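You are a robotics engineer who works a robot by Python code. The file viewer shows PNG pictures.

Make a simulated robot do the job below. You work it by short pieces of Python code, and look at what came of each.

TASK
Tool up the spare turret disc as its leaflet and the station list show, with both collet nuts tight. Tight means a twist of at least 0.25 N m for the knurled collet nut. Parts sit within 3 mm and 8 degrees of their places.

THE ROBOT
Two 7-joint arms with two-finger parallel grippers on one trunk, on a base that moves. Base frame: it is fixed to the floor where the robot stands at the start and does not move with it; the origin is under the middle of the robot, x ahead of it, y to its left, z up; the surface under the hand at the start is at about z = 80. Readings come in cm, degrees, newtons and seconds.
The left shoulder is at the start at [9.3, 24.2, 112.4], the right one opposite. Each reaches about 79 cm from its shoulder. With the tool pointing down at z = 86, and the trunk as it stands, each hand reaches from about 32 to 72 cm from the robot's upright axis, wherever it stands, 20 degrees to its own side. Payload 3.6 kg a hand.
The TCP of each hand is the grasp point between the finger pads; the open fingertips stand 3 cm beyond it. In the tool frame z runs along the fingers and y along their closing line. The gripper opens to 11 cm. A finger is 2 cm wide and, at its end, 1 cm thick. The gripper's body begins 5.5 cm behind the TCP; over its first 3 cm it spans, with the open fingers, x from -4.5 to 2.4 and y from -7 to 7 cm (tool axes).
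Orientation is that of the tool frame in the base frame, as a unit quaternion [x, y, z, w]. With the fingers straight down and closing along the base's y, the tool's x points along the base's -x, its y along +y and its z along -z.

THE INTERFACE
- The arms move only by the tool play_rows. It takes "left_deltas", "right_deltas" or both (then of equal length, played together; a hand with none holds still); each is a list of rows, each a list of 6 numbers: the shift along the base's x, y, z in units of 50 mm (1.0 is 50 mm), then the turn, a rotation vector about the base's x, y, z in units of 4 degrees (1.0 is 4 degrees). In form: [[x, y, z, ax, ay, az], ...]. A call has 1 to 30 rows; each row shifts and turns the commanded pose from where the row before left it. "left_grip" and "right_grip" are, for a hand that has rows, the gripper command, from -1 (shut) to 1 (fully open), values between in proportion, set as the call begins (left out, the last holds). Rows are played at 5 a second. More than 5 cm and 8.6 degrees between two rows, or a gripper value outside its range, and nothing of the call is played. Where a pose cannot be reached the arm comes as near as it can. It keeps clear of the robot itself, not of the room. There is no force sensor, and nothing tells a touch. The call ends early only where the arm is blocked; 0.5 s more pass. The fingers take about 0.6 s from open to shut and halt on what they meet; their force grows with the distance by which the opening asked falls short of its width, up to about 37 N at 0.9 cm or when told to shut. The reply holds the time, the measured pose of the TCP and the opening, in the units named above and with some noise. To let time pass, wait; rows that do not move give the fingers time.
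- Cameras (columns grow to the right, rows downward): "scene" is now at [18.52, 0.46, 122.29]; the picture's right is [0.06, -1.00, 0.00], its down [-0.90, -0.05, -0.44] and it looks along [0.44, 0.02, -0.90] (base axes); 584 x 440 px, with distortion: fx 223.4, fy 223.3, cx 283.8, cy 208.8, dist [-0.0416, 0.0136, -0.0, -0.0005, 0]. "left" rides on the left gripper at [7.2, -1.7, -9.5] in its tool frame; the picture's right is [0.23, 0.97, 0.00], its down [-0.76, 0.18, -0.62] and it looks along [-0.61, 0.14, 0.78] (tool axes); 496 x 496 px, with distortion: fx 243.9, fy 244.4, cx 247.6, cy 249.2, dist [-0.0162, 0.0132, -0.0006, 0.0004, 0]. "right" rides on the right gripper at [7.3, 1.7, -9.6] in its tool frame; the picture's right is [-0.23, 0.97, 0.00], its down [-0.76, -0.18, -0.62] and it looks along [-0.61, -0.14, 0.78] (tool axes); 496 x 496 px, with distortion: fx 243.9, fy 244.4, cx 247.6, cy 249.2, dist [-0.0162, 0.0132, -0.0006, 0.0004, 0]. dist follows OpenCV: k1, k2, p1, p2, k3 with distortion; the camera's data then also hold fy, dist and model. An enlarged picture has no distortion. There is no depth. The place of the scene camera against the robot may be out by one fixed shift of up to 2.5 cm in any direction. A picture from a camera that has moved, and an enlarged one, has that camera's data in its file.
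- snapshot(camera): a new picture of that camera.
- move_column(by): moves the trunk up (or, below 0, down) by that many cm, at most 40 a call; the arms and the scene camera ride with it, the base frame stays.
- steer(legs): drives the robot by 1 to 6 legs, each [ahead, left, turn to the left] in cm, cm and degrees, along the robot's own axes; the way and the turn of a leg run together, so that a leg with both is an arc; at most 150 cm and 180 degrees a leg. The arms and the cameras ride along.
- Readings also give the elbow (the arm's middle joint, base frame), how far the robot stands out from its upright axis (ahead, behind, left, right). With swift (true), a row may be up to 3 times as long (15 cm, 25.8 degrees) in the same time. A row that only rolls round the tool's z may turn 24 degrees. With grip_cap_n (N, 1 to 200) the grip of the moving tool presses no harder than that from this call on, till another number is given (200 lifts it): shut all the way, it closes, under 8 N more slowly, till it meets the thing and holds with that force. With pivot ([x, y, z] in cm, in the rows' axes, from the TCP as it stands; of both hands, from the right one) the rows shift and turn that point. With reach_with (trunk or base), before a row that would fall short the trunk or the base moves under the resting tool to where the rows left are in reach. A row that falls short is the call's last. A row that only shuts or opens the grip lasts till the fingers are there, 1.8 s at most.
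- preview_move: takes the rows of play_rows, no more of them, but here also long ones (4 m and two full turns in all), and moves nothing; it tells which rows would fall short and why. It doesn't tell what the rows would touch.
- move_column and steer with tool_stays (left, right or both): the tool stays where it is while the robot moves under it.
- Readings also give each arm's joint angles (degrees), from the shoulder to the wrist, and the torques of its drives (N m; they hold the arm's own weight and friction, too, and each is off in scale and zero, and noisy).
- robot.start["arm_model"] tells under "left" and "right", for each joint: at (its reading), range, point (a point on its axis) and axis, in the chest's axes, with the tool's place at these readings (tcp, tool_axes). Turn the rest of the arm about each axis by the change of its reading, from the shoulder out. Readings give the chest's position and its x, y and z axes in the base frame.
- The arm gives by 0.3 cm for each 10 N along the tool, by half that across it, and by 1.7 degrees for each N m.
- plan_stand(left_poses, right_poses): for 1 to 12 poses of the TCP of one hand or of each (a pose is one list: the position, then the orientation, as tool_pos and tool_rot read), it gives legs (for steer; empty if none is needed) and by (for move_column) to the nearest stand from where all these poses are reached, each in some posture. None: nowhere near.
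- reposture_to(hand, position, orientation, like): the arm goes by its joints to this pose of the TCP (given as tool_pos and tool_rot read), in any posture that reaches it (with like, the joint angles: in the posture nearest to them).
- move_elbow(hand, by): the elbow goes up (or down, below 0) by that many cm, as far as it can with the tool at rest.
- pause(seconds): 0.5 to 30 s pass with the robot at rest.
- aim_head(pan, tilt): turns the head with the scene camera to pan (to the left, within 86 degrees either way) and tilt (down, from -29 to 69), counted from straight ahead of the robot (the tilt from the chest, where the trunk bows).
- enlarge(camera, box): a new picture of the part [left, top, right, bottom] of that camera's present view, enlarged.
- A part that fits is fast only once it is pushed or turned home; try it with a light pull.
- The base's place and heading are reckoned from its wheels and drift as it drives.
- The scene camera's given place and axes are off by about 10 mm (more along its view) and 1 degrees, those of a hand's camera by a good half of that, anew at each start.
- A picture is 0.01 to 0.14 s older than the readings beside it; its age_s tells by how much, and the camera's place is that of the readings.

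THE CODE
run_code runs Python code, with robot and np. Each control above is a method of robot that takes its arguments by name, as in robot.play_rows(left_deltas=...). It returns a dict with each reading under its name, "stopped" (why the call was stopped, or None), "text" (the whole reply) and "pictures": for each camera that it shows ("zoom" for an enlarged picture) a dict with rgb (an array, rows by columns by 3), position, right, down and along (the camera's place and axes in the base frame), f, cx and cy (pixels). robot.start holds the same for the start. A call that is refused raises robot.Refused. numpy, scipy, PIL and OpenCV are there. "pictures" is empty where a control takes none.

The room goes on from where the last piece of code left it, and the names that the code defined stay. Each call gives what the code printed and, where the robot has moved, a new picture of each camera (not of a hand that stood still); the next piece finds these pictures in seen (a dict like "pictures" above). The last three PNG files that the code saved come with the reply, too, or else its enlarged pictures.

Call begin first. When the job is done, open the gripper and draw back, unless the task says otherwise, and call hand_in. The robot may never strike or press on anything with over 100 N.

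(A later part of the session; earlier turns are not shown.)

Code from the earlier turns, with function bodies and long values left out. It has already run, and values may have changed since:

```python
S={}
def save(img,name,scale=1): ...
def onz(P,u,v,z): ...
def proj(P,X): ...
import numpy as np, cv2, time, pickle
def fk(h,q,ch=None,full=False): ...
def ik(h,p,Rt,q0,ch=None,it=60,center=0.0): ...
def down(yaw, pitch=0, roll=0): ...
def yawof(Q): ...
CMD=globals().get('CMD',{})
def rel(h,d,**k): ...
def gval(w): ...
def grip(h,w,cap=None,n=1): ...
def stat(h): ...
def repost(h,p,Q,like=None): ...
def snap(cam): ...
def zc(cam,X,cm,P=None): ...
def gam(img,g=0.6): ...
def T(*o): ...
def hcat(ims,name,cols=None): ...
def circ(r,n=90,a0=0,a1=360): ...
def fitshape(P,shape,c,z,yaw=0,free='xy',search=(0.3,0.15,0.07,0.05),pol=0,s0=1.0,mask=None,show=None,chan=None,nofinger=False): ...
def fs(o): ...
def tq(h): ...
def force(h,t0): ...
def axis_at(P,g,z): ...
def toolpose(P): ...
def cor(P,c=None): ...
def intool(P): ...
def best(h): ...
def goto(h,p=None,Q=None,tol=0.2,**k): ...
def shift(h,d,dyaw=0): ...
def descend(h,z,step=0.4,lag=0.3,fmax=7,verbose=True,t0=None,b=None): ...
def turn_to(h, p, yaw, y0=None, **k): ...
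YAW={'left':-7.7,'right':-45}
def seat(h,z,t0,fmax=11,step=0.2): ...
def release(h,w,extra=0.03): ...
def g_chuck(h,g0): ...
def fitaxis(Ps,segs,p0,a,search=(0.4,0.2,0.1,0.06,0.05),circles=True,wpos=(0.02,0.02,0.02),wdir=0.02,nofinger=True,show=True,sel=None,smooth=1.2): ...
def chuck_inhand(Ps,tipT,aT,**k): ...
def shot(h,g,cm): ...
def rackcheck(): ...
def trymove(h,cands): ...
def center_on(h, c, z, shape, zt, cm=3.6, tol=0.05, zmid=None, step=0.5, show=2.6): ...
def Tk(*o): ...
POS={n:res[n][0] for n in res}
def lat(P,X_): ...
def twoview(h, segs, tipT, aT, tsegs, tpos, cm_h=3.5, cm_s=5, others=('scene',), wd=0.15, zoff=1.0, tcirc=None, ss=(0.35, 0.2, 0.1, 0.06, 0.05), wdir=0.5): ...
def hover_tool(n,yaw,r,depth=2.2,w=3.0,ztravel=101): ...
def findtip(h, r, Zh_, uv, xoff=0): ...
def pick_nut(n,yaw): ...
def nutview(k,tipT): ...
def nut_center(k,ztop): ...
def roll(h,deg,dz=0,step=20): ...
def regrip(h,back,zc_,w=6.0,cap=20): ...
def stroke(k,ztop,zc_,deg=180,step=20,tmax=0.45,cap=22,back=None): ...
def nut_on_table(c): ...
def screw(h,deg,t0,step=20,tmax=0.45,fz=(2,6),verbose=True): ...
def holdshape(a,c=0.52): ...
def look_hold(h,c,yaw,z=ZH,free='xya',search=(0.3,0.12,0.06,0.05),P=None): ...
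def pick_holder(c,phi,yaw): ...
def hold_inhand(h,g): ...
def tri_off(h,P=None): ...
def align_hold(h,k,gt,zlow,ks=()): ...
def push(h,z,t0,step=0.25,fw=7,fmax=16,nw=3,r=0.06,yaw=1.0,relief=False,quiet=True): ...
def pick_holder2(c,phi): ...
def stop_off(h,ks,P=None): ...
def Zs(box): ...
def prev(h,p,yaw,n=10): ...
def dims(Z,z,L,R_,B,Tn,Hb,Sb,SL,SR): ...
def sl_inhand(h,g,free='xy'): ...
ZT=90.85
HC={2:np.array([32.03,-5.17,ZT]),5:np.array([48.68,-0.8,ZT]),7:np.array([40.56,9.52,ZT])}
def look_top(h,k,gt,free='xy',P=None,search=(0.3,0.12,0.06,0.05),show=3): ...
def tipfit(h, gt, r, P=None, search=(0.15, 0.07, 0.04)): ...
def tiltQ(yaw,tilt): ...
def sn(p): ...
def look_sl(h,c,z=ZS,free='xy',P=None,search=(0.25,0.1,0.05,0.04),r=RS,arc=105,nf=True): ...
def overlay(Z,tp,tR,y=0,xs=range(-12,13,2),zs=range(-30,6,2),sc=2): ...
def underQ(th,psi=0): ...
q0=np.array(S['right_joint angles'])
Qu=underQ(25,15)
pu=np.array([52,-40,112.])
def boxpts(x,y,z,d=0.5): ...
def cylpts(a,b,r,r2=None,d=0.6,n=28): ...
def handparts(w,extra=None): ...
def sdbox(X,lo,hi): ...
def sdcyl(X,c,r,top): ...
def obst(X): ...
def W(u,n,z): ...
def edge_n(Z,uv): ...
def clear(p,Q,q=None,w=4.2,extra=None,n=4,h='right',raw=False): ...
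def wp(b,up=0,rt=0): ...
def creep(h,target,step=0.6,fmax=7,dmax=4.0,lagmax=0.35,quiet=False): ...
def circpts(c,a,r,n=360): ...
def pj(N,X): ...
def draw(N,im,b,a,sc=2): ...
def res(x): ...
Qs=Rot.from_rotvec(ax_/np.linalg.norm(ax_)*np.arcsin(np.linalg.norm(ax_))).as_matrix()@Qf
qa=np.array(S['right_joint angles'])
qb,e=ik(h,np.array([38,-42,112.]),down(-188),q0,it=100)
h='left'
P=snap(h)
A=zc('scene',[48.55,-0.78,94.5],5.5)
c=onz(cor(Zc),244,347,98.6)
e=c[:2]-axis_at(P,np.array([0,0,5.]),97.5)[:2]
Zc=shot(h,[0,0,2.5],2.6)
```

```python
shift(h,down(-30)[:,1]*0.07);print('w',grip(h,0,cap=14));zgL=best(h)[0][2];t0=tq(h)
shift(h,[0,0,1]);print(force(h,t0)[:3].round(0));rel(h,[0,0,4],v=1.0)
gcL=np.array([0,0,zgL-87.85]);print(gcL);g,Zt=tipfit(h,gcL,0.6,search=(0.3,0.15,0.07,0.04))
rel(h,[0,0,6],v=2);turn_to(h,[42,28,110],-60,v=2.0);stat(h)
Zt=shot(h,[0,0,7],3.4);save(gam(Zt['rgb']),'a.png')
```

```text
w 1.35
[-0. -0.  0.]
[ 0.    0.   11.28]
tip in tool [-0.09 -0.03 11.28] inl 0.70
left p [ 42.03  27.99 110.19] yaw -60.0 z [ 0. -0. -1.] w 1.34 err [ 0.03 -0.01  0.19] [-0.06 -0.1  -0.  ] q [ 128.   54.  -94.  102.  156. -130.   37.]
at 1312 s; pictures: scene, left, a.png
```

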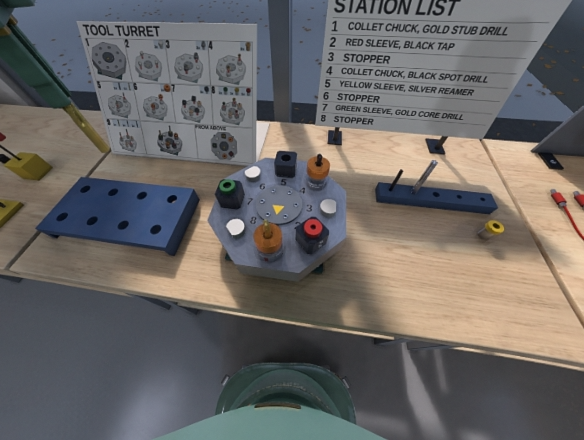

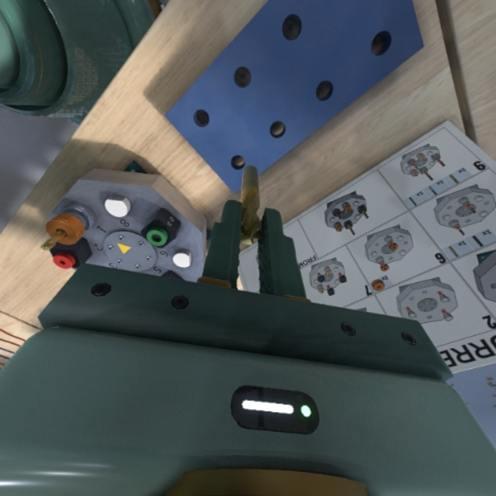

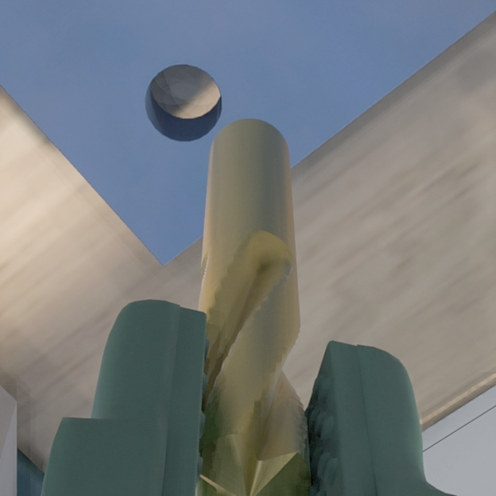

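```python
h='right'
turn_to(h,[37,-42.3,100],-170,v=2.5,grip=gval(4.6));goto(h,[37,-42.3,91.5],v=1.5)
o=look_sl(h,[37,-42.3],search=(0.5,0.25,0.1,0.05));assert o['inl']>0.7
shift(h,np.r_[o['e'],-2.4]);o=look_sl(h,o['c']);assert o['inl']>0.7
shift(h,np.r_[o['e'],-0.5]);ok=descend(h,86.1,step=0.5,verbose=1)
for i in range(3):
    o=look_sl(h,o['c'])
    if np.linalg.norm(o['e'])<0.05 or i==2 or not ok:break
    shift(h,o['e']*.9)
stat(h)
```

```text
c [ 36.84 -42.22  83.95] yaw 175.6 s 1.000 inl 0.97 c3 [ 36.84 -42.22  83.95] tool [-0.1  -0.22  7.61] e [-0.14  0.2 ]
c [ 36.86 -42.21  83.95] yaw 175.2 s 1.000 inl 1.00 c3 [ 36.86 -42.21  83.95] tool [ 0.03 -0.19  5.08] e [0.   0.19]
cmd 86.10 z 86.13 lag 0.05 F [-1. -0.  2.]
free
c [ 36.87 -42.23  83.95] yaw 177.0 s 1.000 inl 0.88 c3 [ 36.87 -42.23  83.95] tool [0.05 0.1  2.18] e [ 0.06 -0.09]
c [ 36.82 -42.2   83.95] yaw 176.7 s 1.000 inl 0.95 c3 [ 36.82 -42.2   83.95] tool [-0.03 -0.02  2.28] e [-0.03  0.01]
right p [ 36.85 -42.15  86.26] yaw -170.2 z [-0. -0. -1.] w 4.56 err [-0.07 -0.16  0.16] [-0.12  0.1  -0.24] q [ 101.   80. -103.  111. -123.   93.   -6.]
at 1323 s; pictures: scene, right, 2967_zoom.png, 2975_zoom.png, 2978_zoom.png
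```

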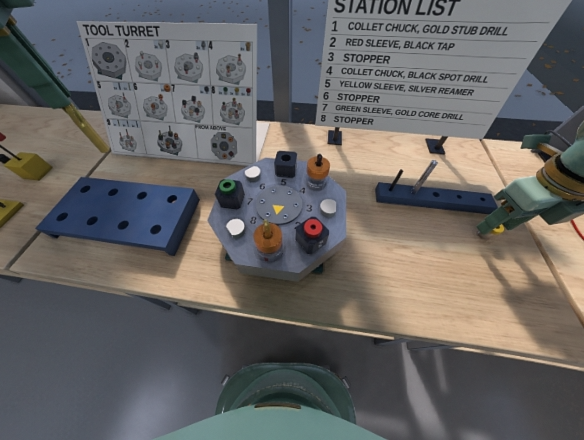

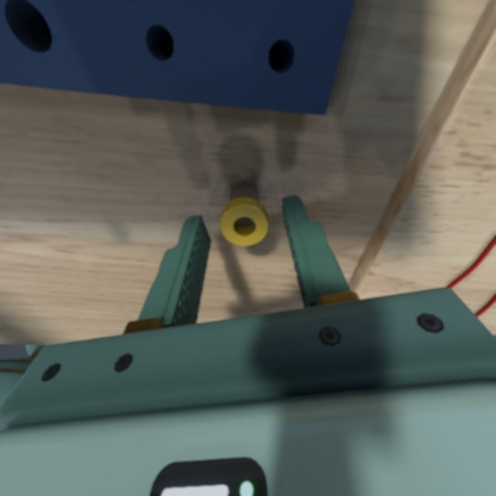

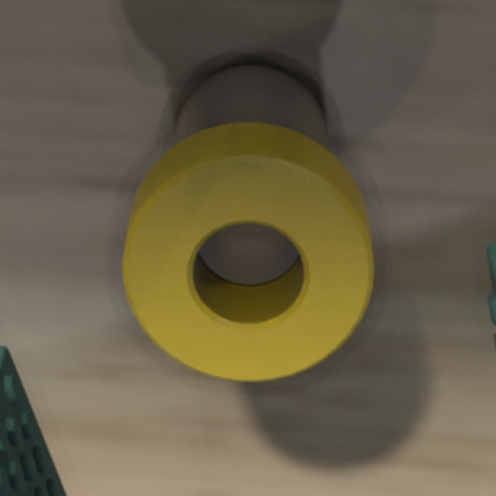

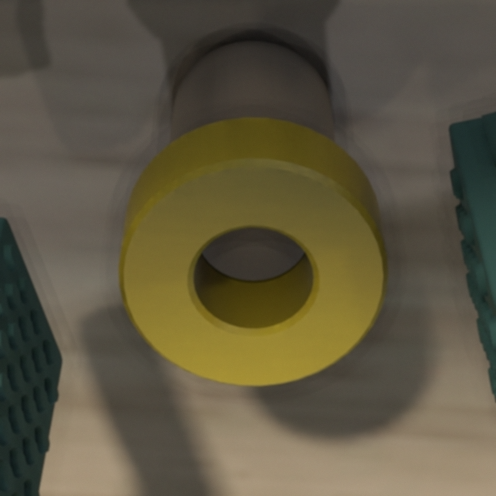

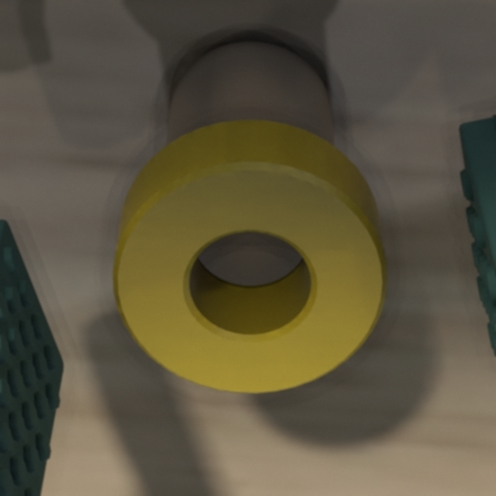

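```python
shift(h,[0,0,-0.08]);print('w',grip(h,0,cap=14));o1=look_sl(h,o['c'],arc=60)
rel(h,[0,0,2],v=0.7)
gs=np.array([o1['tool'][0],0.0,o1['tool'][2]+4.0]);print(gs)
goto(h,[37,-42.2,105],v=2.2);turn_to(h,[HC[5][0],HC[5][1],105],-178,v=2.2);goto(h,[HC[5][0],HC[5][1],99.5],v=1.2);stat(h)
g,Z=tipfit(h,gs,0.98);gs=np.array([g[0]+0.08,g[1]+0.03,gs[2]]);o=look_top(h,5,gs)
shift(h,np.r_[o['e'],ZT+0.4+gs[2]-CMD[h][0][2]])
for i in range(4):
    o=look_top(h,5,gs)
    if np.linalg.norm(o['e'])<0.05 or i==3:break
    shift(h,o['e']*.75)
A=zc('scene',HC[5]+[0,0,1],2.5);Z=shot(h,gs,2.0)
hcat([gam(Z['rgb']),gam(A['rgb'])],'a.png',2)
```

```text
w 2.74
c [ 36.8  -42.18  83.95] yaw 176.7 s 1.000 inl 0.94 c3 [ 36.8  -42.18  83.95] tool [-0.09 -0.03  2.21] e [-0.1   0.01]
[-0.09  0.    6.21]
right p [48.66 -0.71 99.43] yaw -178.2 z [-0. -0. -1.] w 2.74 err [-0.02  0.09 -0.07] [-0.12  0.23 -0.17] q [ 106.    8.  -84.   74. -129.  120.   24.]
tip in tool [-0.18 -0.04  6.21] inl 1.00
c [48.35 -0.67 90.85] yaw 352.3 s 1.000 inl 0.52 c3 [48.35 -0.67 90.85] e [-0.18  0.06]
c [48.4  -0.78 90.85] yaw 352.3 s 1.000 inl 0.58 c3 [48.4  -0.78 90.85] e [-0.01 -0.13]
c [48.41 -0.76 90.85] yaw 352.3 s 1.000 inl 0.53 c3 [48.41 -0.76 90.85] e [0.02 0.  ]
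at 1339 s; pictures: scene, right, a.png
```

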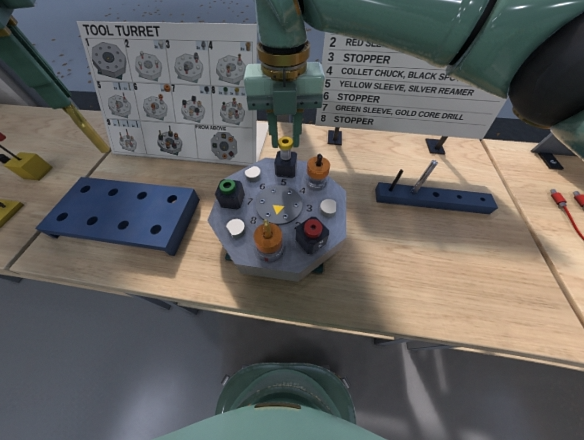

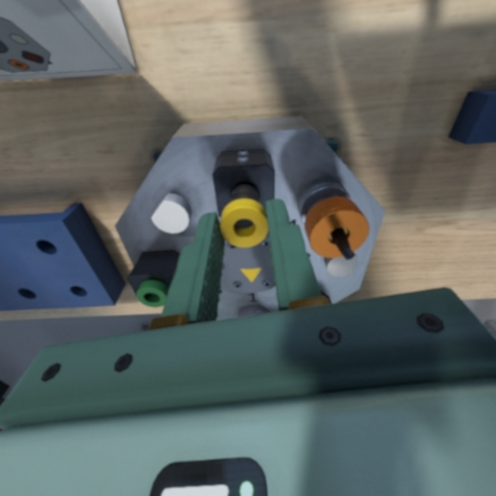

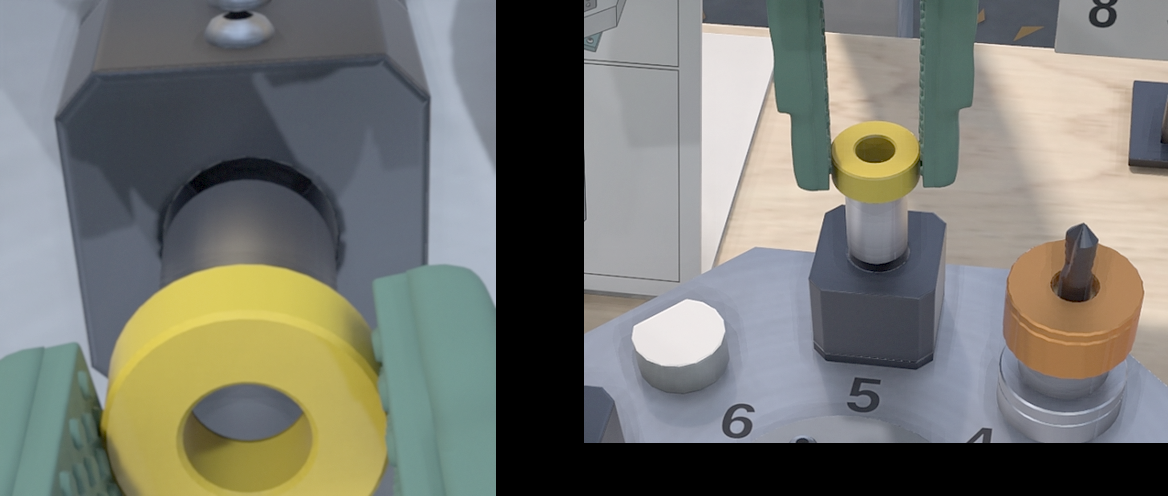

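```python
t0=tq(h)
r=push(h,ZT+gs[2]-3+0.25,t0,step=0.2,fw=4,fmax=7,nw=2,r=0.06,yaw=0,quiet=False);print(r);stat(h)
if r:
    r=seat(h,ZT+gs[2]-3-0.6,t0,fmax=8,step=0.15);stat(h)
    print(release(h,4.0))
    o=look_sl(h,HC[5],ZT+1.0,'xy',arc=70)
    rel(h,[0,0,3],v=1.0);o=look_sl(h,HC[5],ZT+1.0,'xys')
    rel(h,[0,0,8],v=2.0)
A=zc('scene',HC[5]+[0,0,0],3);save(gam(A['rgb']),'a.png')
```

```text
cmd 97.46 z 97.26 F [0. 0. 0.]
cmd 97.26 z 97.07 F [1. 1. 1.]
cmd 97.06 z 96.91 F [ 2. -1.  1.]
cmd 96.86 z 96.67 F [ 3.  2. -0.]
cmd 96.66 z 96.45 F [-1.  1.  1.]
cmd 96.46 z 96.34 F [0. 1. 0.]
cmd 96.26 z 96.02 F [ 1.  2. -1.]
cmd 96.06 z 95.93 F [1. 2. 1.]
cmd 95.86 z 95.80 F [2. 4. 1.]
cmd 95.66 z 95.50 F [ 0.  3. -0.]
cmd 95.46 z 95.31 F [1. 3. 0.]
cmd 95.26 z 95.18 F [ 2.  3. -2.]
cmd 95.06 z 94.95 F [ 1.  1. -1.]
cmd 94.86 z 94.57 F [2. 1. 1.]
cmd 94.66 z 94.52 F [ 2. -2. -1.]
cmd 94.46 z 94.33 F [3. 1. 1.]
cmd 94.31 z 94.21 F [ 2. -2. -1.]
True
right p [48.52 -0.8  94.13] yaw -178.1 z [ 0.  0. -1.] w 2.67 err [ 0.03  0.04 -0.18] [ 0.12 -0.11 -0.05] q [  99.    9.  -84.   76. -133.  116.   27.]
cmd 94.01 z 94.09 F [ 4. -1.  7.]
cmd 93.86 z 94.06 F [ 1.  1. 13.]
right p [48.49 -0.81 93.97] yaw -178.2 z [ 0.01  0.01 -1.  ] w 2.68 err [0.   0.03 0.11] [ 0.35 -0.34 -0.17] q [  99.    9.  -84.   76. -133.  116.   27.]
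3.98
c [48.39 -0.77 91.85] yaw 168.1 s 1.000 inl 1.00 c3 [48.39 -0.77 91.85] tool [-0.12 -0.03  2.09] e [-0.12  0.03]
c [48.41 -0.79 91.85] yaw 167.4 s 1.018 inl 1.00 c3 [48.54 -0.82 92.1 ] tool [-0.1  -0.08  5.01] e [-0.11  0.08]
at 1360 s; pictures: scene, right, a.png
```

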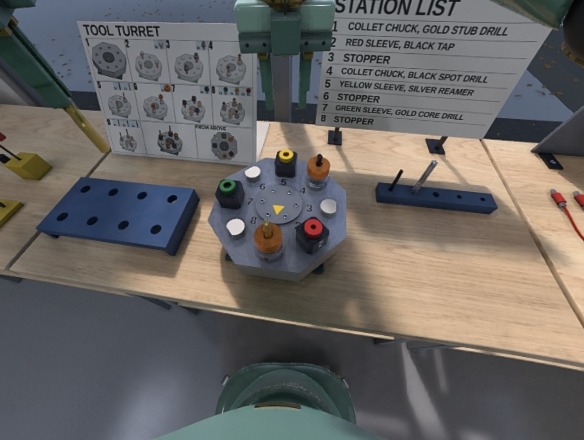

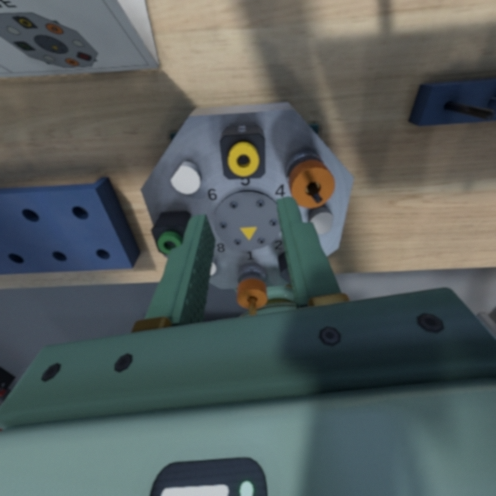

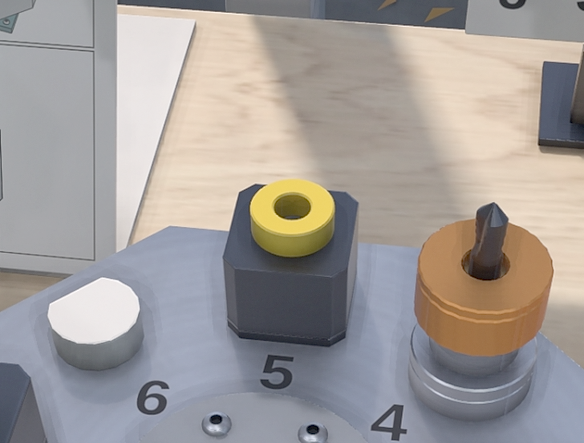

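```python
turn_to('right',[42,-30,106],-150,v=2.5)
h='left';ZSL=91.87
turn_to(h,[HC[7][0],HC[7][1],110],-75,v=2.0);goto(h,[HC[7][0],HC[7][1],ZSL+gcL[2]+1.2],v=1.2);stat(h)
o=twoview(h,[(0.7,0.2,3.2)],gcL,np.array([0,0,-1.]),[(1.37,-0.9,-0.08)],np.r_[HC[7][:2],ZSL],cm_h=2.6,cm_s=3.2)
print({k:v for k,v in o.items() if k!='ims'});hcat(o['ims'],'a.png')
```

```text
left p [ 40.51   9.52 104.46] yaw -75.3 z [-0. -0. -1.] w 1.34 err [-0.05  0.    0.11] [-0.25  0.05 -0.3 ] q [ 119.   29.  -88.  105.  146. -117.   41.]
Traceback (most recent call last):
  File "code198", line 4, in <module>
    o=twoview(h,[(0.7,0.2,3.2)],gcL,np.array([0,0,-1.]),[(1.37,-0.9,-0.08)],np.r_[HC[7][:2],ZSL],cm_h=2.6,cm_s=3.2)
ValueError: need at least one array to concatenate
at 1368 s; pictures: scene, right, left, 3048_zoom.png, 3050_zoom.png
```

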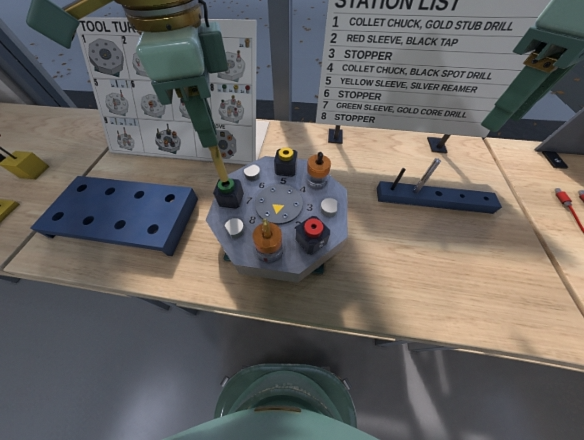

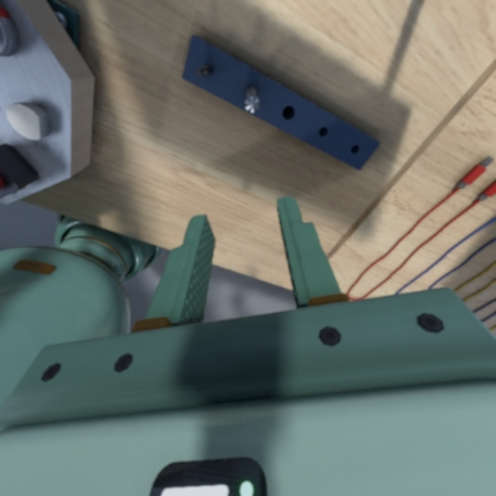

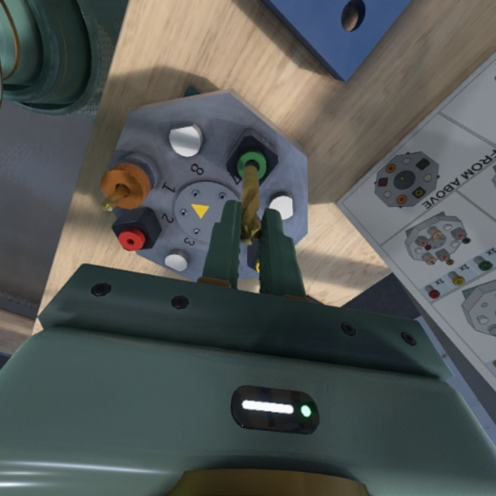

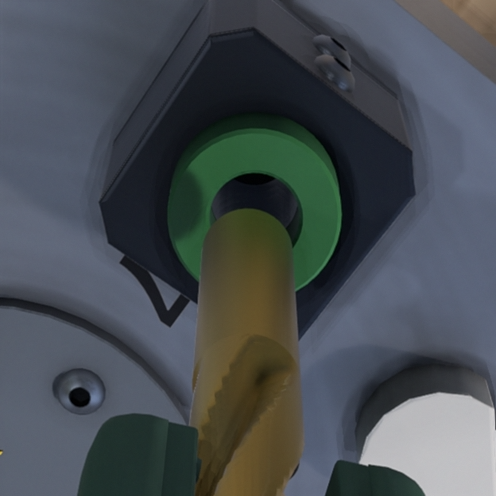

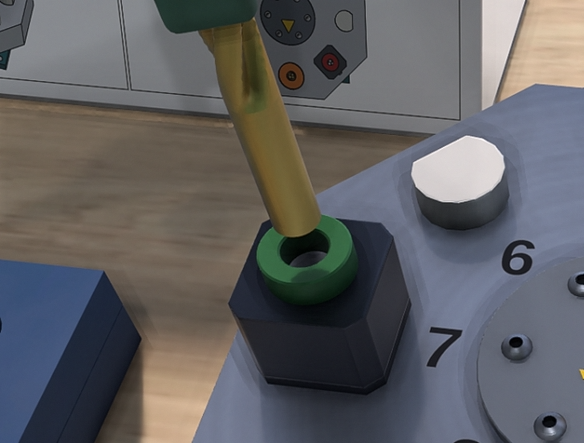

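```python
_fa=fitaxis
def tv(h,segs,tipT,k,cm_h=2.6,cm_s=3.2,**kw):
    global fitaxis
    def fa(*a,**k2):k2['nofinger']=False;return _fa(*a,**k2)
    fitaxis=fa
    try:o=twoview(h,segs,tipT,np.array([0,0,-1.]),[(1.37,-0.85,-0.12)],np.r_[HC[k][:2],ZSL],cm_h=cm_h,cm_s=cm_s,**kw)
    finally:fitaxis=_fa
    return o
o=tv(h,[(0.7,0.2,3.2)],gcL,7)
print({k:v for k,v in o.items() if k!='ims'});hcat(o['ims'],'a.png')
```

```text
left e [-0.01  0.26 -0.74] tilt [0.42 0.2 ] inl [(111, 114)] [(101, 102)]
  scene e [-0.01  0.07 -1.  ] tilt [0.83 0.56] inl [(105, 109)] [(106, 109)]
e [ 0.06  0.12 -1.07] res [ 0.   -0.02  0.05 -0.02 -0.    0.  ]
{'tipT': array([-0.12, -0.01, 11.26]), 'aT': array([-0.  ,  0.01, -1.  ]), 'e': array([0.06, 0.12]), 'gap': np.float64(1.0699031318710945)}
at 1368 s; pictures: a.png
```

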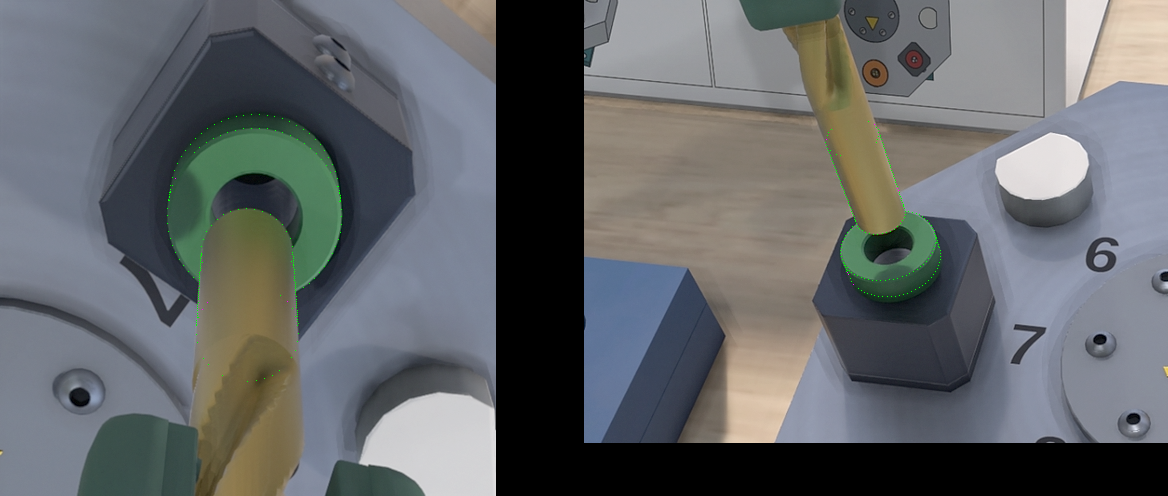

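```python
shift(h,np.r_[o['e'],-0.65])
for i in range(4):
    o=tv(h,[(0.7,0.2,3.2)],o['tipT'],7)
    if np.linalg.norm(o['e'])<0.045 or i==3:break
    shift(h,np.r_[o['e']*.8,0])
hcat(o['ims'],'a.png');stat(h)
```

```text
left e [ 0.01  0.13 -0.29] tilt [ 0.49 -0.05] inl [(112, 113)] [(102, 102)]
  scene e [-0.31 -0.13 -0.12] tilt [0.98 0.6 ] inl [(107, 112)] [(87, 111)]
e [ 0.06  0.04 -0.52] res [ 0.   -0.01  0.04 -0.01 -0.01  0.01]
  left e [-0.1   0.15 -0.26] tilt [ 0.28 -0.06] inl [(112, 115)] [(103, 103)]
  scene e [-0.28 -0.05 -0.26] tilt [1.65 1.04] inl [(109, 113)] [(88, 96)]
e [-0.06  0.05 -0.5 ] res [ 0.   -0.01  0.04 -0.01 -0.    0.01]
  left e [-0.13  0.06 -0.33] tilt [0.18 0.16] inl [(110, 114)] [(103, 104)]
  scene e [-0.4  -0.16 -0.21] tilt [2.13 1.2 ] inl [(106, 112)] [(92, 112)]
e [-0.09 -0.02 -0.54] res [ 0.   -0.01  0.03 -0.01 -0.    0.01]
  left e [-0.07  0.15 -0.34] tilt [ 0.45 -0.02] inl [(114, 115)] [(104, 104)]
  scene e [-0.3  -0.08 -0.26] tilt [1.25 0.75] inl [(106, 111)] [(87, 107)]
e [-0.02  0.05 -0.56] res [ 0.   -0.01  0.04 -0.01 -0.    0.01]
left p [ 40.63   9.55 103.68] yaw -75.3 z [-0.   -0.01 -1.  ] w 1.34 err [ 0.08 -0.14 -0.02] [-0.41  0.03 -0.3 ] q [ 117.   29.  -89.  105.  144. -116.   40.]
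at 1371 s; pictures: scene, left, a.png
```

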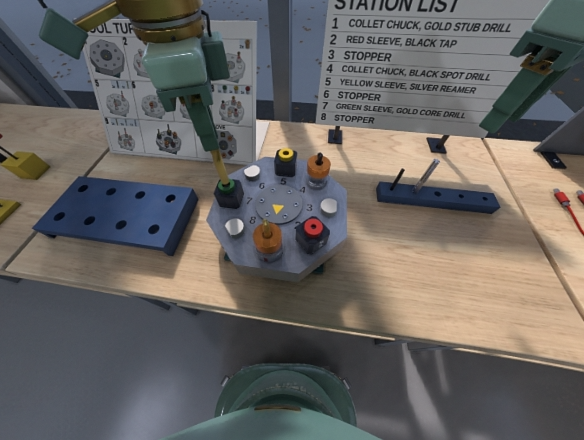

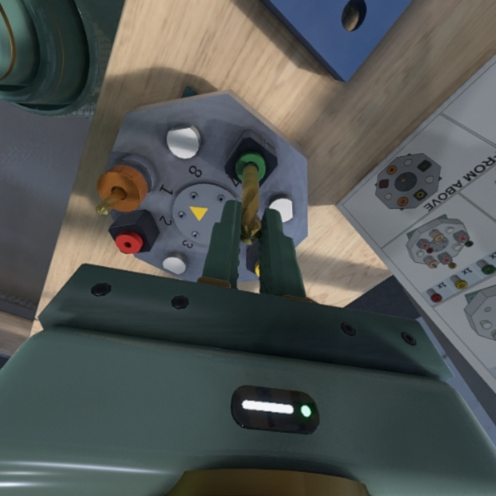

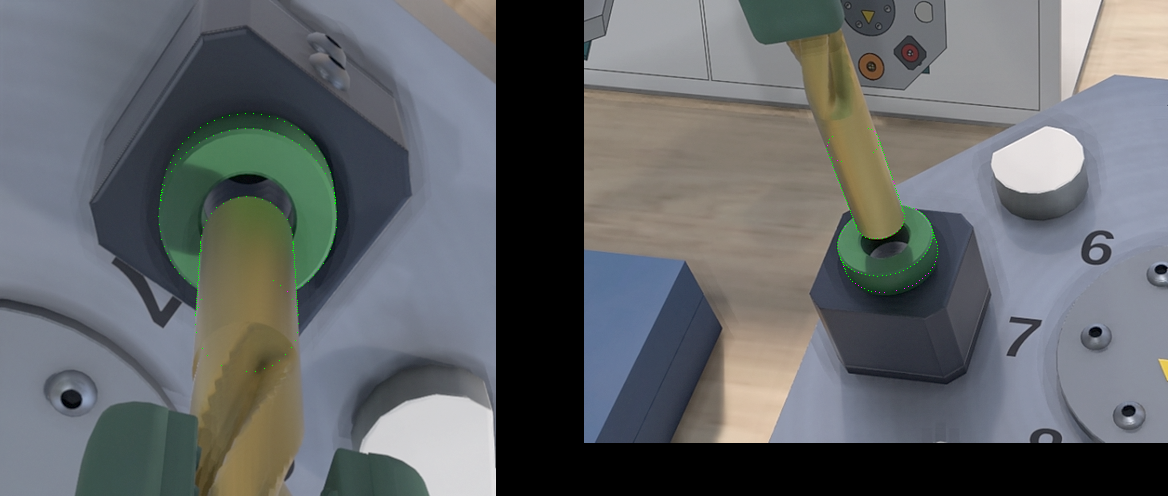

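```python
shift(h,[-0.01,0.03,0]);t0=tq(h)
r=push(h,99.6,t0,step=0.2,fw=4,fmax=7,nw=2,r=0.06,yaw=0,quiet=False);print(r);stat(h)
Z=shot(h,[0,0,6],4);A=zc('scene',HC[7]+[0,0,3],5);hcat([gam(Z['rgb']),gam(A['rgb'])],'a.png',2)
```

```text
cmd 103.70 z 103.71 F [0. 0. 0.]
cmd 103.50 z 103.49 F [ 0. -0. -1.]
cmd 103.30 z 103.36 F [ 2. -2. -1.]
cmd 103.10 z 103.07 F [ 0. -0. -1.]
cmd 102.90 z 102.87 F [ 2. -1. -1.]
cmd 102.70 z 102.73 F [ 2. -1.  1.]
cmd 102.50 z 102.56 F [ 2. -1.  1.]
cmd 102.30 z 102.34 F [ 3. -1. -0.]
cmd 102.10 z 101.99 F [ 1. -0. -1.]
cmd 101.90 z 101.85 F [ 2. -2. -0.]
cmd 101.70 z 101.71 F [ 2. -2. -0.]
cmd 101.50 z 101.41 F [ 1. -1. -1.]
cmd 101.30 z 101.34 F [ 2. -2. -0.]
cmd 101.10 z 101.16 F [ 2. -2. -1.]
cmd 100.90 z 100.99 F [ 2.  0. -0.]
cmd 100.70 z 100.78 F [ 2. -1.  1.]
cmd 100.50 z 100.46 F [ 3. -2. -0.]
cmd 100.30 z 100.31 F [ 2. -2. -0.]
cmd 100.10 z 100.00 F [ 3. -2. -0.]
cmd 99.90 z 99.88 F [ 4. -3. -0.]
cmd 99.70 z 99.77 F [ 3. -1. -1.]
cmd 99.60 z 99.71 F [ 4. -1. -0.]
True
left p [40.59  9.63 99.72] yaw -75.3 z [ 0.01  0.   -1.  ] w 1.34 err [ 0.05 -0.09  0.12] [ 0.04 -0.32 -0.3 ] q [ 112.   30.  -89.  108.  137. -113.   40.]
at 1385 s; pictures: scene, left, a.png
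```

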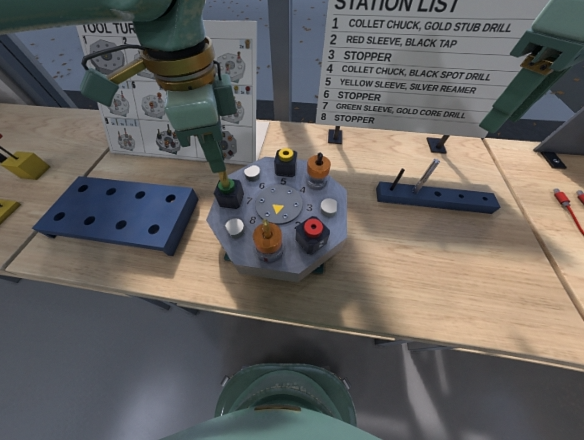

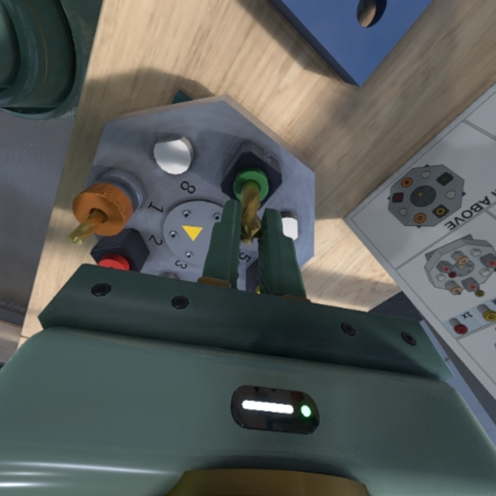

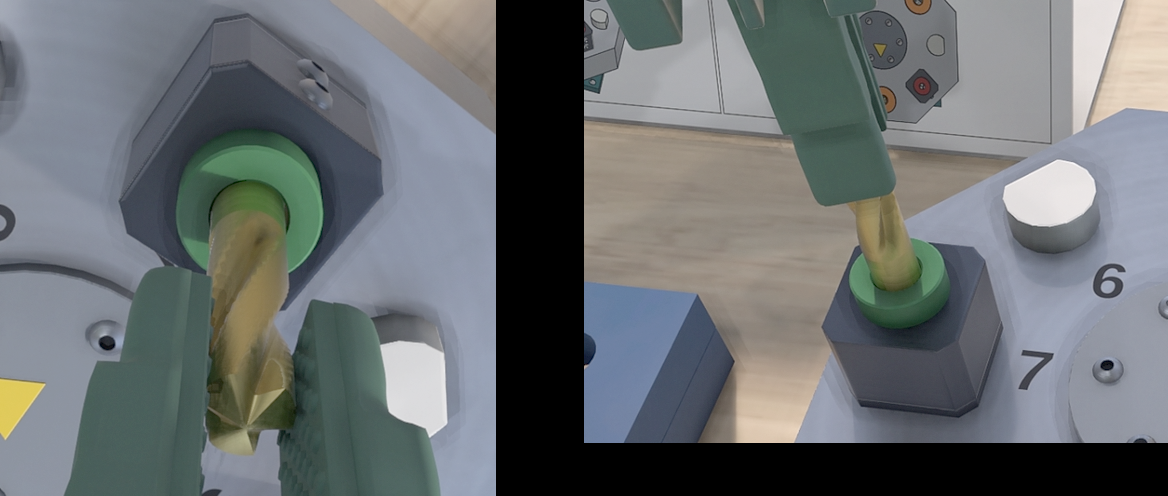

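```python
r=push(h,98.4,t0,step=0.15,fw=8,fmax=8,nw=0,quiet=False);stat(h);zb=best(h)[0][2];print(zb,zgL)
if zb<zgL+0.3 and not r:
    print(release(h,3.6));Z=shot(h,[0,0,5],4)
    rel(h,[0,0,4],v=1.0);rel(h,[0,0,6],v=2.0);turn_to(h,[36,34,108],-60,v=2.5)
    A=zc('scene',HC[7]+[0,0,3],6);hcat([gam(Z['rgb']),gam(A['rgb'])],'a.png',2)
```

```text
cmd 99.60 z 99.71 F [ 4. -1. -0.]
cmd 99.45 z 99.48 F [ 2. -0. -1.]
cmd 99.30 z 99.41 F [ 3. -2. -0.]
cmd 99.15 z 99.15 F [ 3. -1.  0.]
cmd 99.00 z 99.15 F [ 3. -1.  2.]
cmd 98.85 z 99.15 F [ 3. -0.  6.]
cmd 98.70 z 99.11 F [2. 0. 9.]
left p [40.6   9.6  99.06] yaw -75.5 z [ 0. -0. -1.] w 1.35 err [ 0.06 -0.12  0.36] [-0.05 -0.25 -0.46] q [ 111.   30.  -90.  108.  136. -113.   40.]
99.11487770362424 99.1275547748105
3.66
at 1394 s; pictures: scene, left, a.png
```

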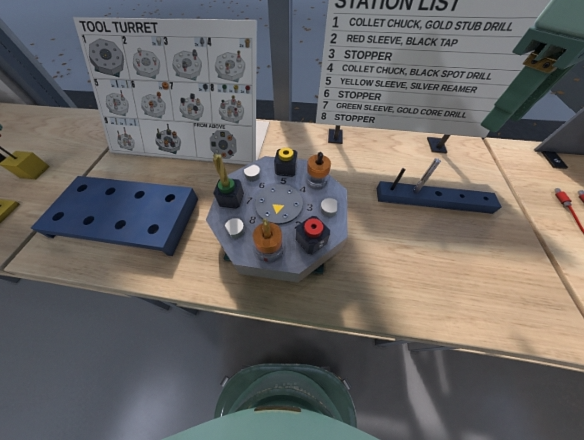

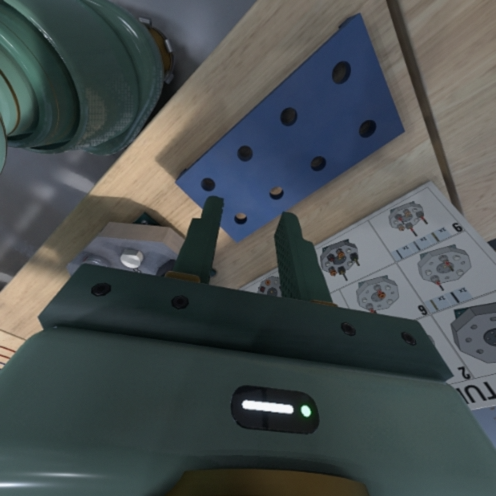

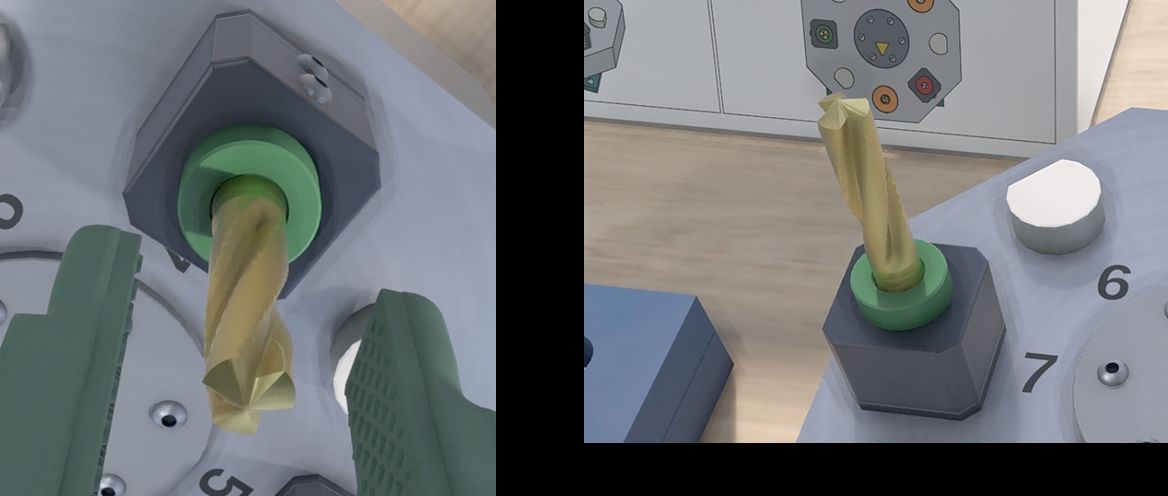

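```python
h='right'
f,Z=hover_tool('reamer',-98,0.6,depth=2.4,w=3.2,ztravel=103);stat(h)
A=zc('scene',[46.4,-29.4,88],6);hcat([gam(Z['rgb']),gam(A['rgb'])],'a.png',2)
```

```text
c [ 46.45 -29.25  82.92] yaw 81.9 s 1.000 inl 0.97 c3 [ 46.45 -29.25  82.92] e [0.19 0.15]
cmd 92.66 z 92.69 lag 0.02 F [-2. -0.  0.]
free
c [ 46.43 -29.24  82.92] yaw 82.0 s 1.000 inl 0.73 c3 [ 46.43 -29.24  82.92] e [-0.17 -0.12]
c [ 46.44 -29.19  82.92] yaw 82.0 s 1.000 inl 0.97 c3 [ 46.44 -29.19  82.92] e [0.17 0.11]
right p [ 46.25 -29.28  92.51] yaw -98.0 z [ 0.  0. -1.] w 3.23 err [-0.14  0.1  -0.15] [ 0.    0.   -0.03] q [ 110.   54. -100.  100. -118.  102.  -68.]
at 1403 s; pictures: scene, right, a.png
```

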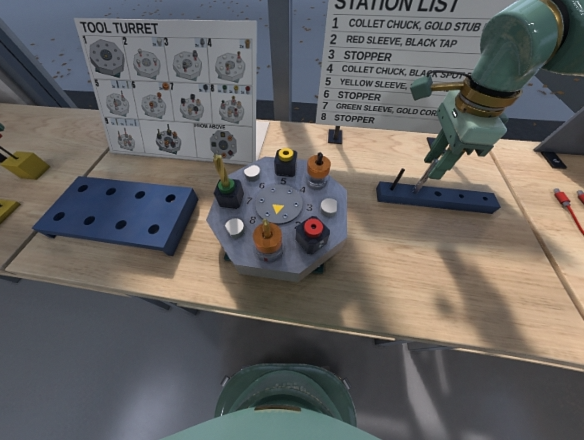

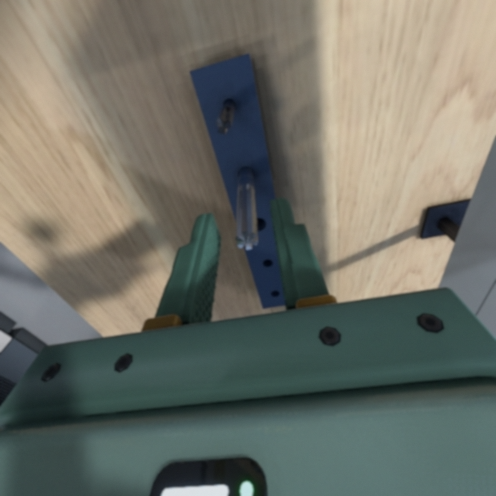

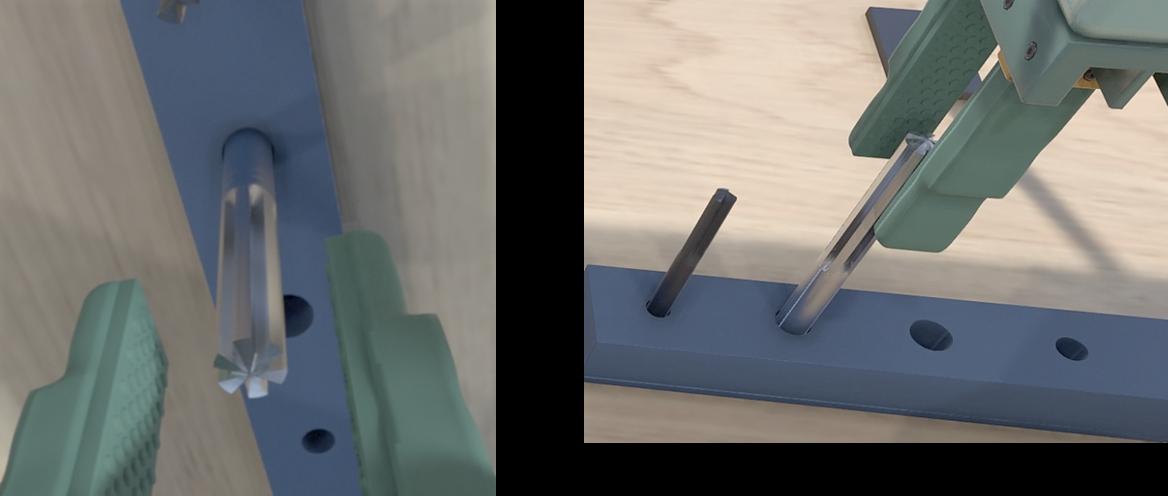

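```python
def fine_tool(n,r):
    c=POS[n]
    for i in range(5):
        Z=zc(h,[c[0],c[1],(c[2]+82.9)/2],max(3.2,(c[2]-82.9)*.55));f=fitshape(Z,circ(r+0.05,60,-95,95),c,82.92,yawof(toolpose(Z)[1])+180,'xy',search=(.25,.1,.05,.04),nofinger=True)
        tp,tR=toolpose(Z);e=f['c'][:2]-(tp+tR[:,2]*(c[2]-1-tp[2])/tR[2,2])[:2];print(fs(f),'e',e)
        if np.linalg.norm(e)<0.07 or i==4:break
        shift(h,e*0.45)
def pull_tool():
    print('w',grip(h,0,cap=14));t0=tq(h);zg0=best(h)[0][2]
    for i in range(4):
        shift(h,[0,0,0.8]);print(force(h,t0)[:3].round(0))
    rel(h,[0,0,1.5],v=1);stat(h);return zg0
fine_tool('reamer',0.6);zg0=pull_tool();gr=np.array([0,0,zg0-80.4]);print(gr)
Z=shot(h,[0,0,7],3.4);A=zc('scene',best(h)[0]-[0,0,7],6);hcat([gam(Z['rgb']),gam(A['rgb'])],'a.png',2)
```

```text
c [ 46.44 -29.19  82.92] yaw 82.0 s 1.000 inl 0.98 c3 [ 46.44 -29.19  82.92] e [0.17 0.11]
c [ 46.46 -29.21  82.92] yaw 81.9 s 1.000 inl 0.95 c3 [ 46.46 -29.21  82.92] e [-0.01 -0.01]
w 1.13
[-2. -0.  1.]
[1. 1. 0.]
[-0.  1.  2.]
[-3. -2.  3.]
right p [ 46.6  -29.2   97.47] yaw -98.0 z [-0.  0. -1.] w 1.13 err [0.14 0.13 0.11] [0.09 0.08 0.05] q [ 116.   53. -100.   99. -117.  109.  -72.]
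[ 0.    0.   12.19]
at 1409 s; pictures: scene, right, a.png
```

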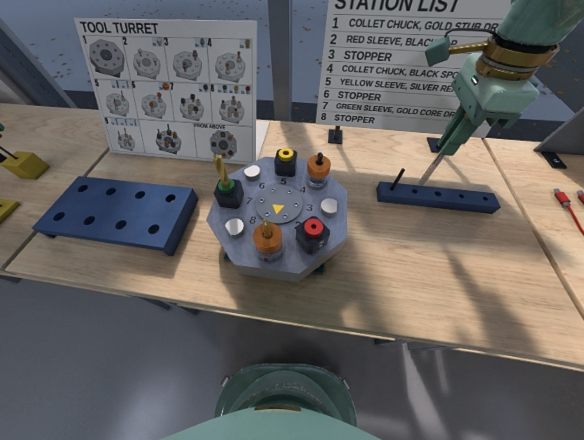

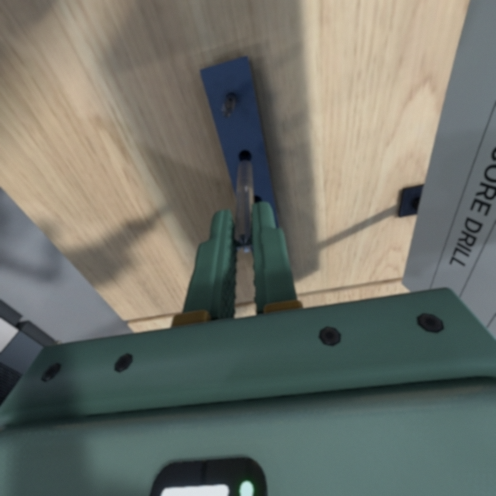

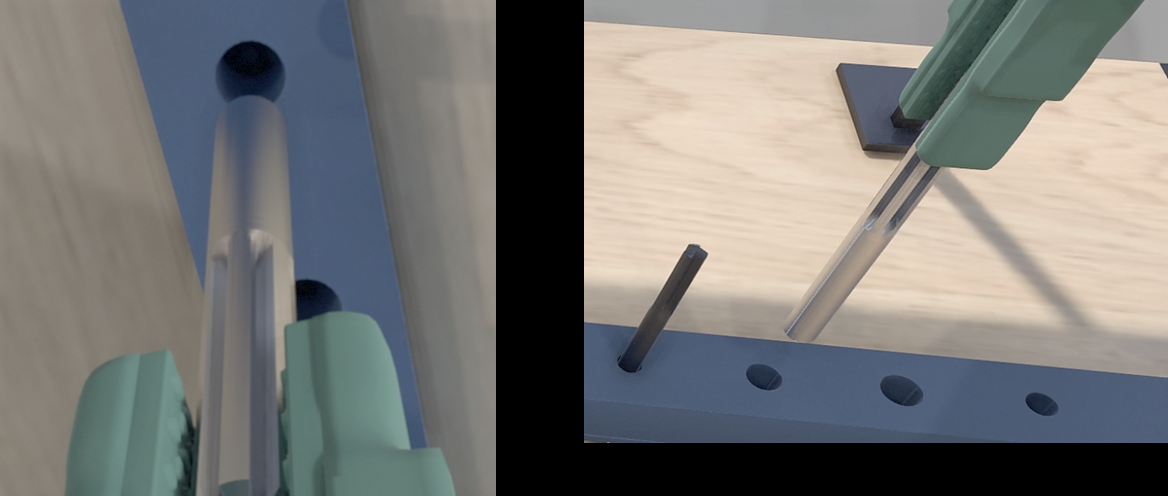

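```python
goto(h,[46.45,-29.3,111],v=2);turn_to(h,[HC[5][0]-0.2,HC[5][1],111],-98,v=2.0);goto(h,[HC[5][0]-0.2,HC[5][1],ZSL+gr[2]+1.2],v=1.2);stat(h)
o=tv(h,[(0.6,0.2,3.6)],gr,5)
print({k:v for k,v in o.items() if k!='ims'});hcat(o['ims'],'a.png')
```

```text
right p [ 48.55  -0.92 105.13] yaw -98.1 z [ 0. -0. -1.] w 1.13 err [ 0.07 -0.12 -0.13] [-0.01 -0.16 -0.11] q [ 119.    8.  -92.   72. -114.  117.  -57.]
  right e [ 0.03  0.38 -0.29] tilt [-0.01  1.18] inl [(114, 117)] [(106, 106)]
  scene e [-0.42  0.16 -0.62] tilt [ 0.6  -0.08] inl [(99, 115)] [(88, 100)]
e [-0.06  0.18 -0.88] res [ 0.01 -0.01  0.1  -0.01 -0.02  0.01]
{'tipT': array([-0.17, -0.01, 12.35]), 'aT': array([ 0.02,  0.  , -1.  ]), 'e': array([-0.06,  0.18]), 'gap': np.float64(0.8840021271523206)}
at 1418 s; pictures: scene, right, a.png
```

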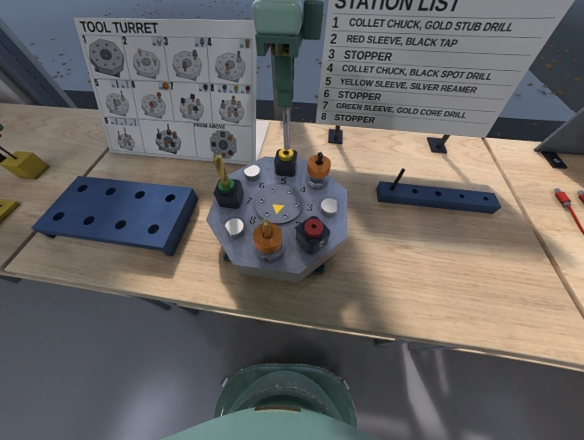

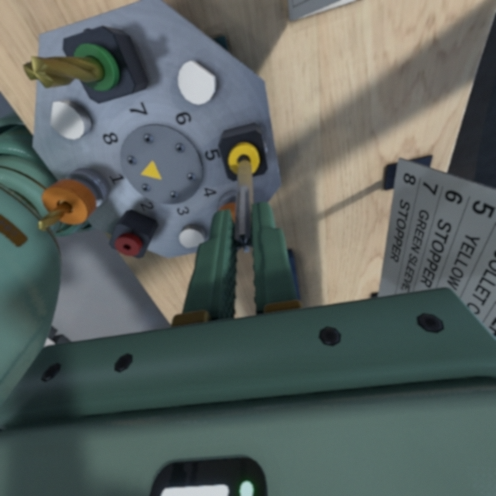

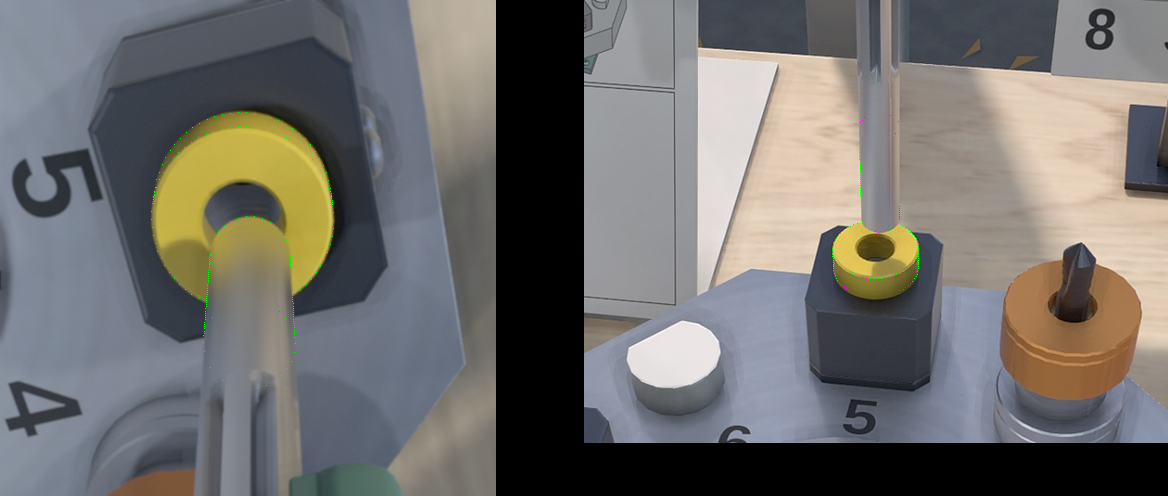

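```python
shift(h,np.r_[o['e']*.7,-0.45])
for i in range(5):
    o=tv(h,[(0.6,0.2,3.6)],o['tipT'],5)
    if np.linalg.norm(o['e'])<0.05 or i==4:break
    shift(h,np.r_[o['e']*.5,0])
hcat(o['ims'],'a.png');stat(h)
```

```text
right e [0.07 0.22 0.01] tilt [-0.62 -0.46] inl [(116, 117)] [(107, 107)]
  scene e [-0.65  0.02 -0.02] tilt [-3.03 -0.33] inl [(109, 116)] [(92, 102)]
e [-0.01  0.04 -0.53] res [ 0.01 -0.    0.09 -0.   -0.02  0.02]
right p [ 48.49  -0.81 104.71] yaw -98.1 z [ 0. -0. -1.] w 1.13 err [ 0.05 -0.13 -0.1 ] [-0.01 -0.16 -0.11] q [ 118.    8.  -92.   72. -114.  117.  -56.]
at 1418 s; pictures: scene, right, a.png
```

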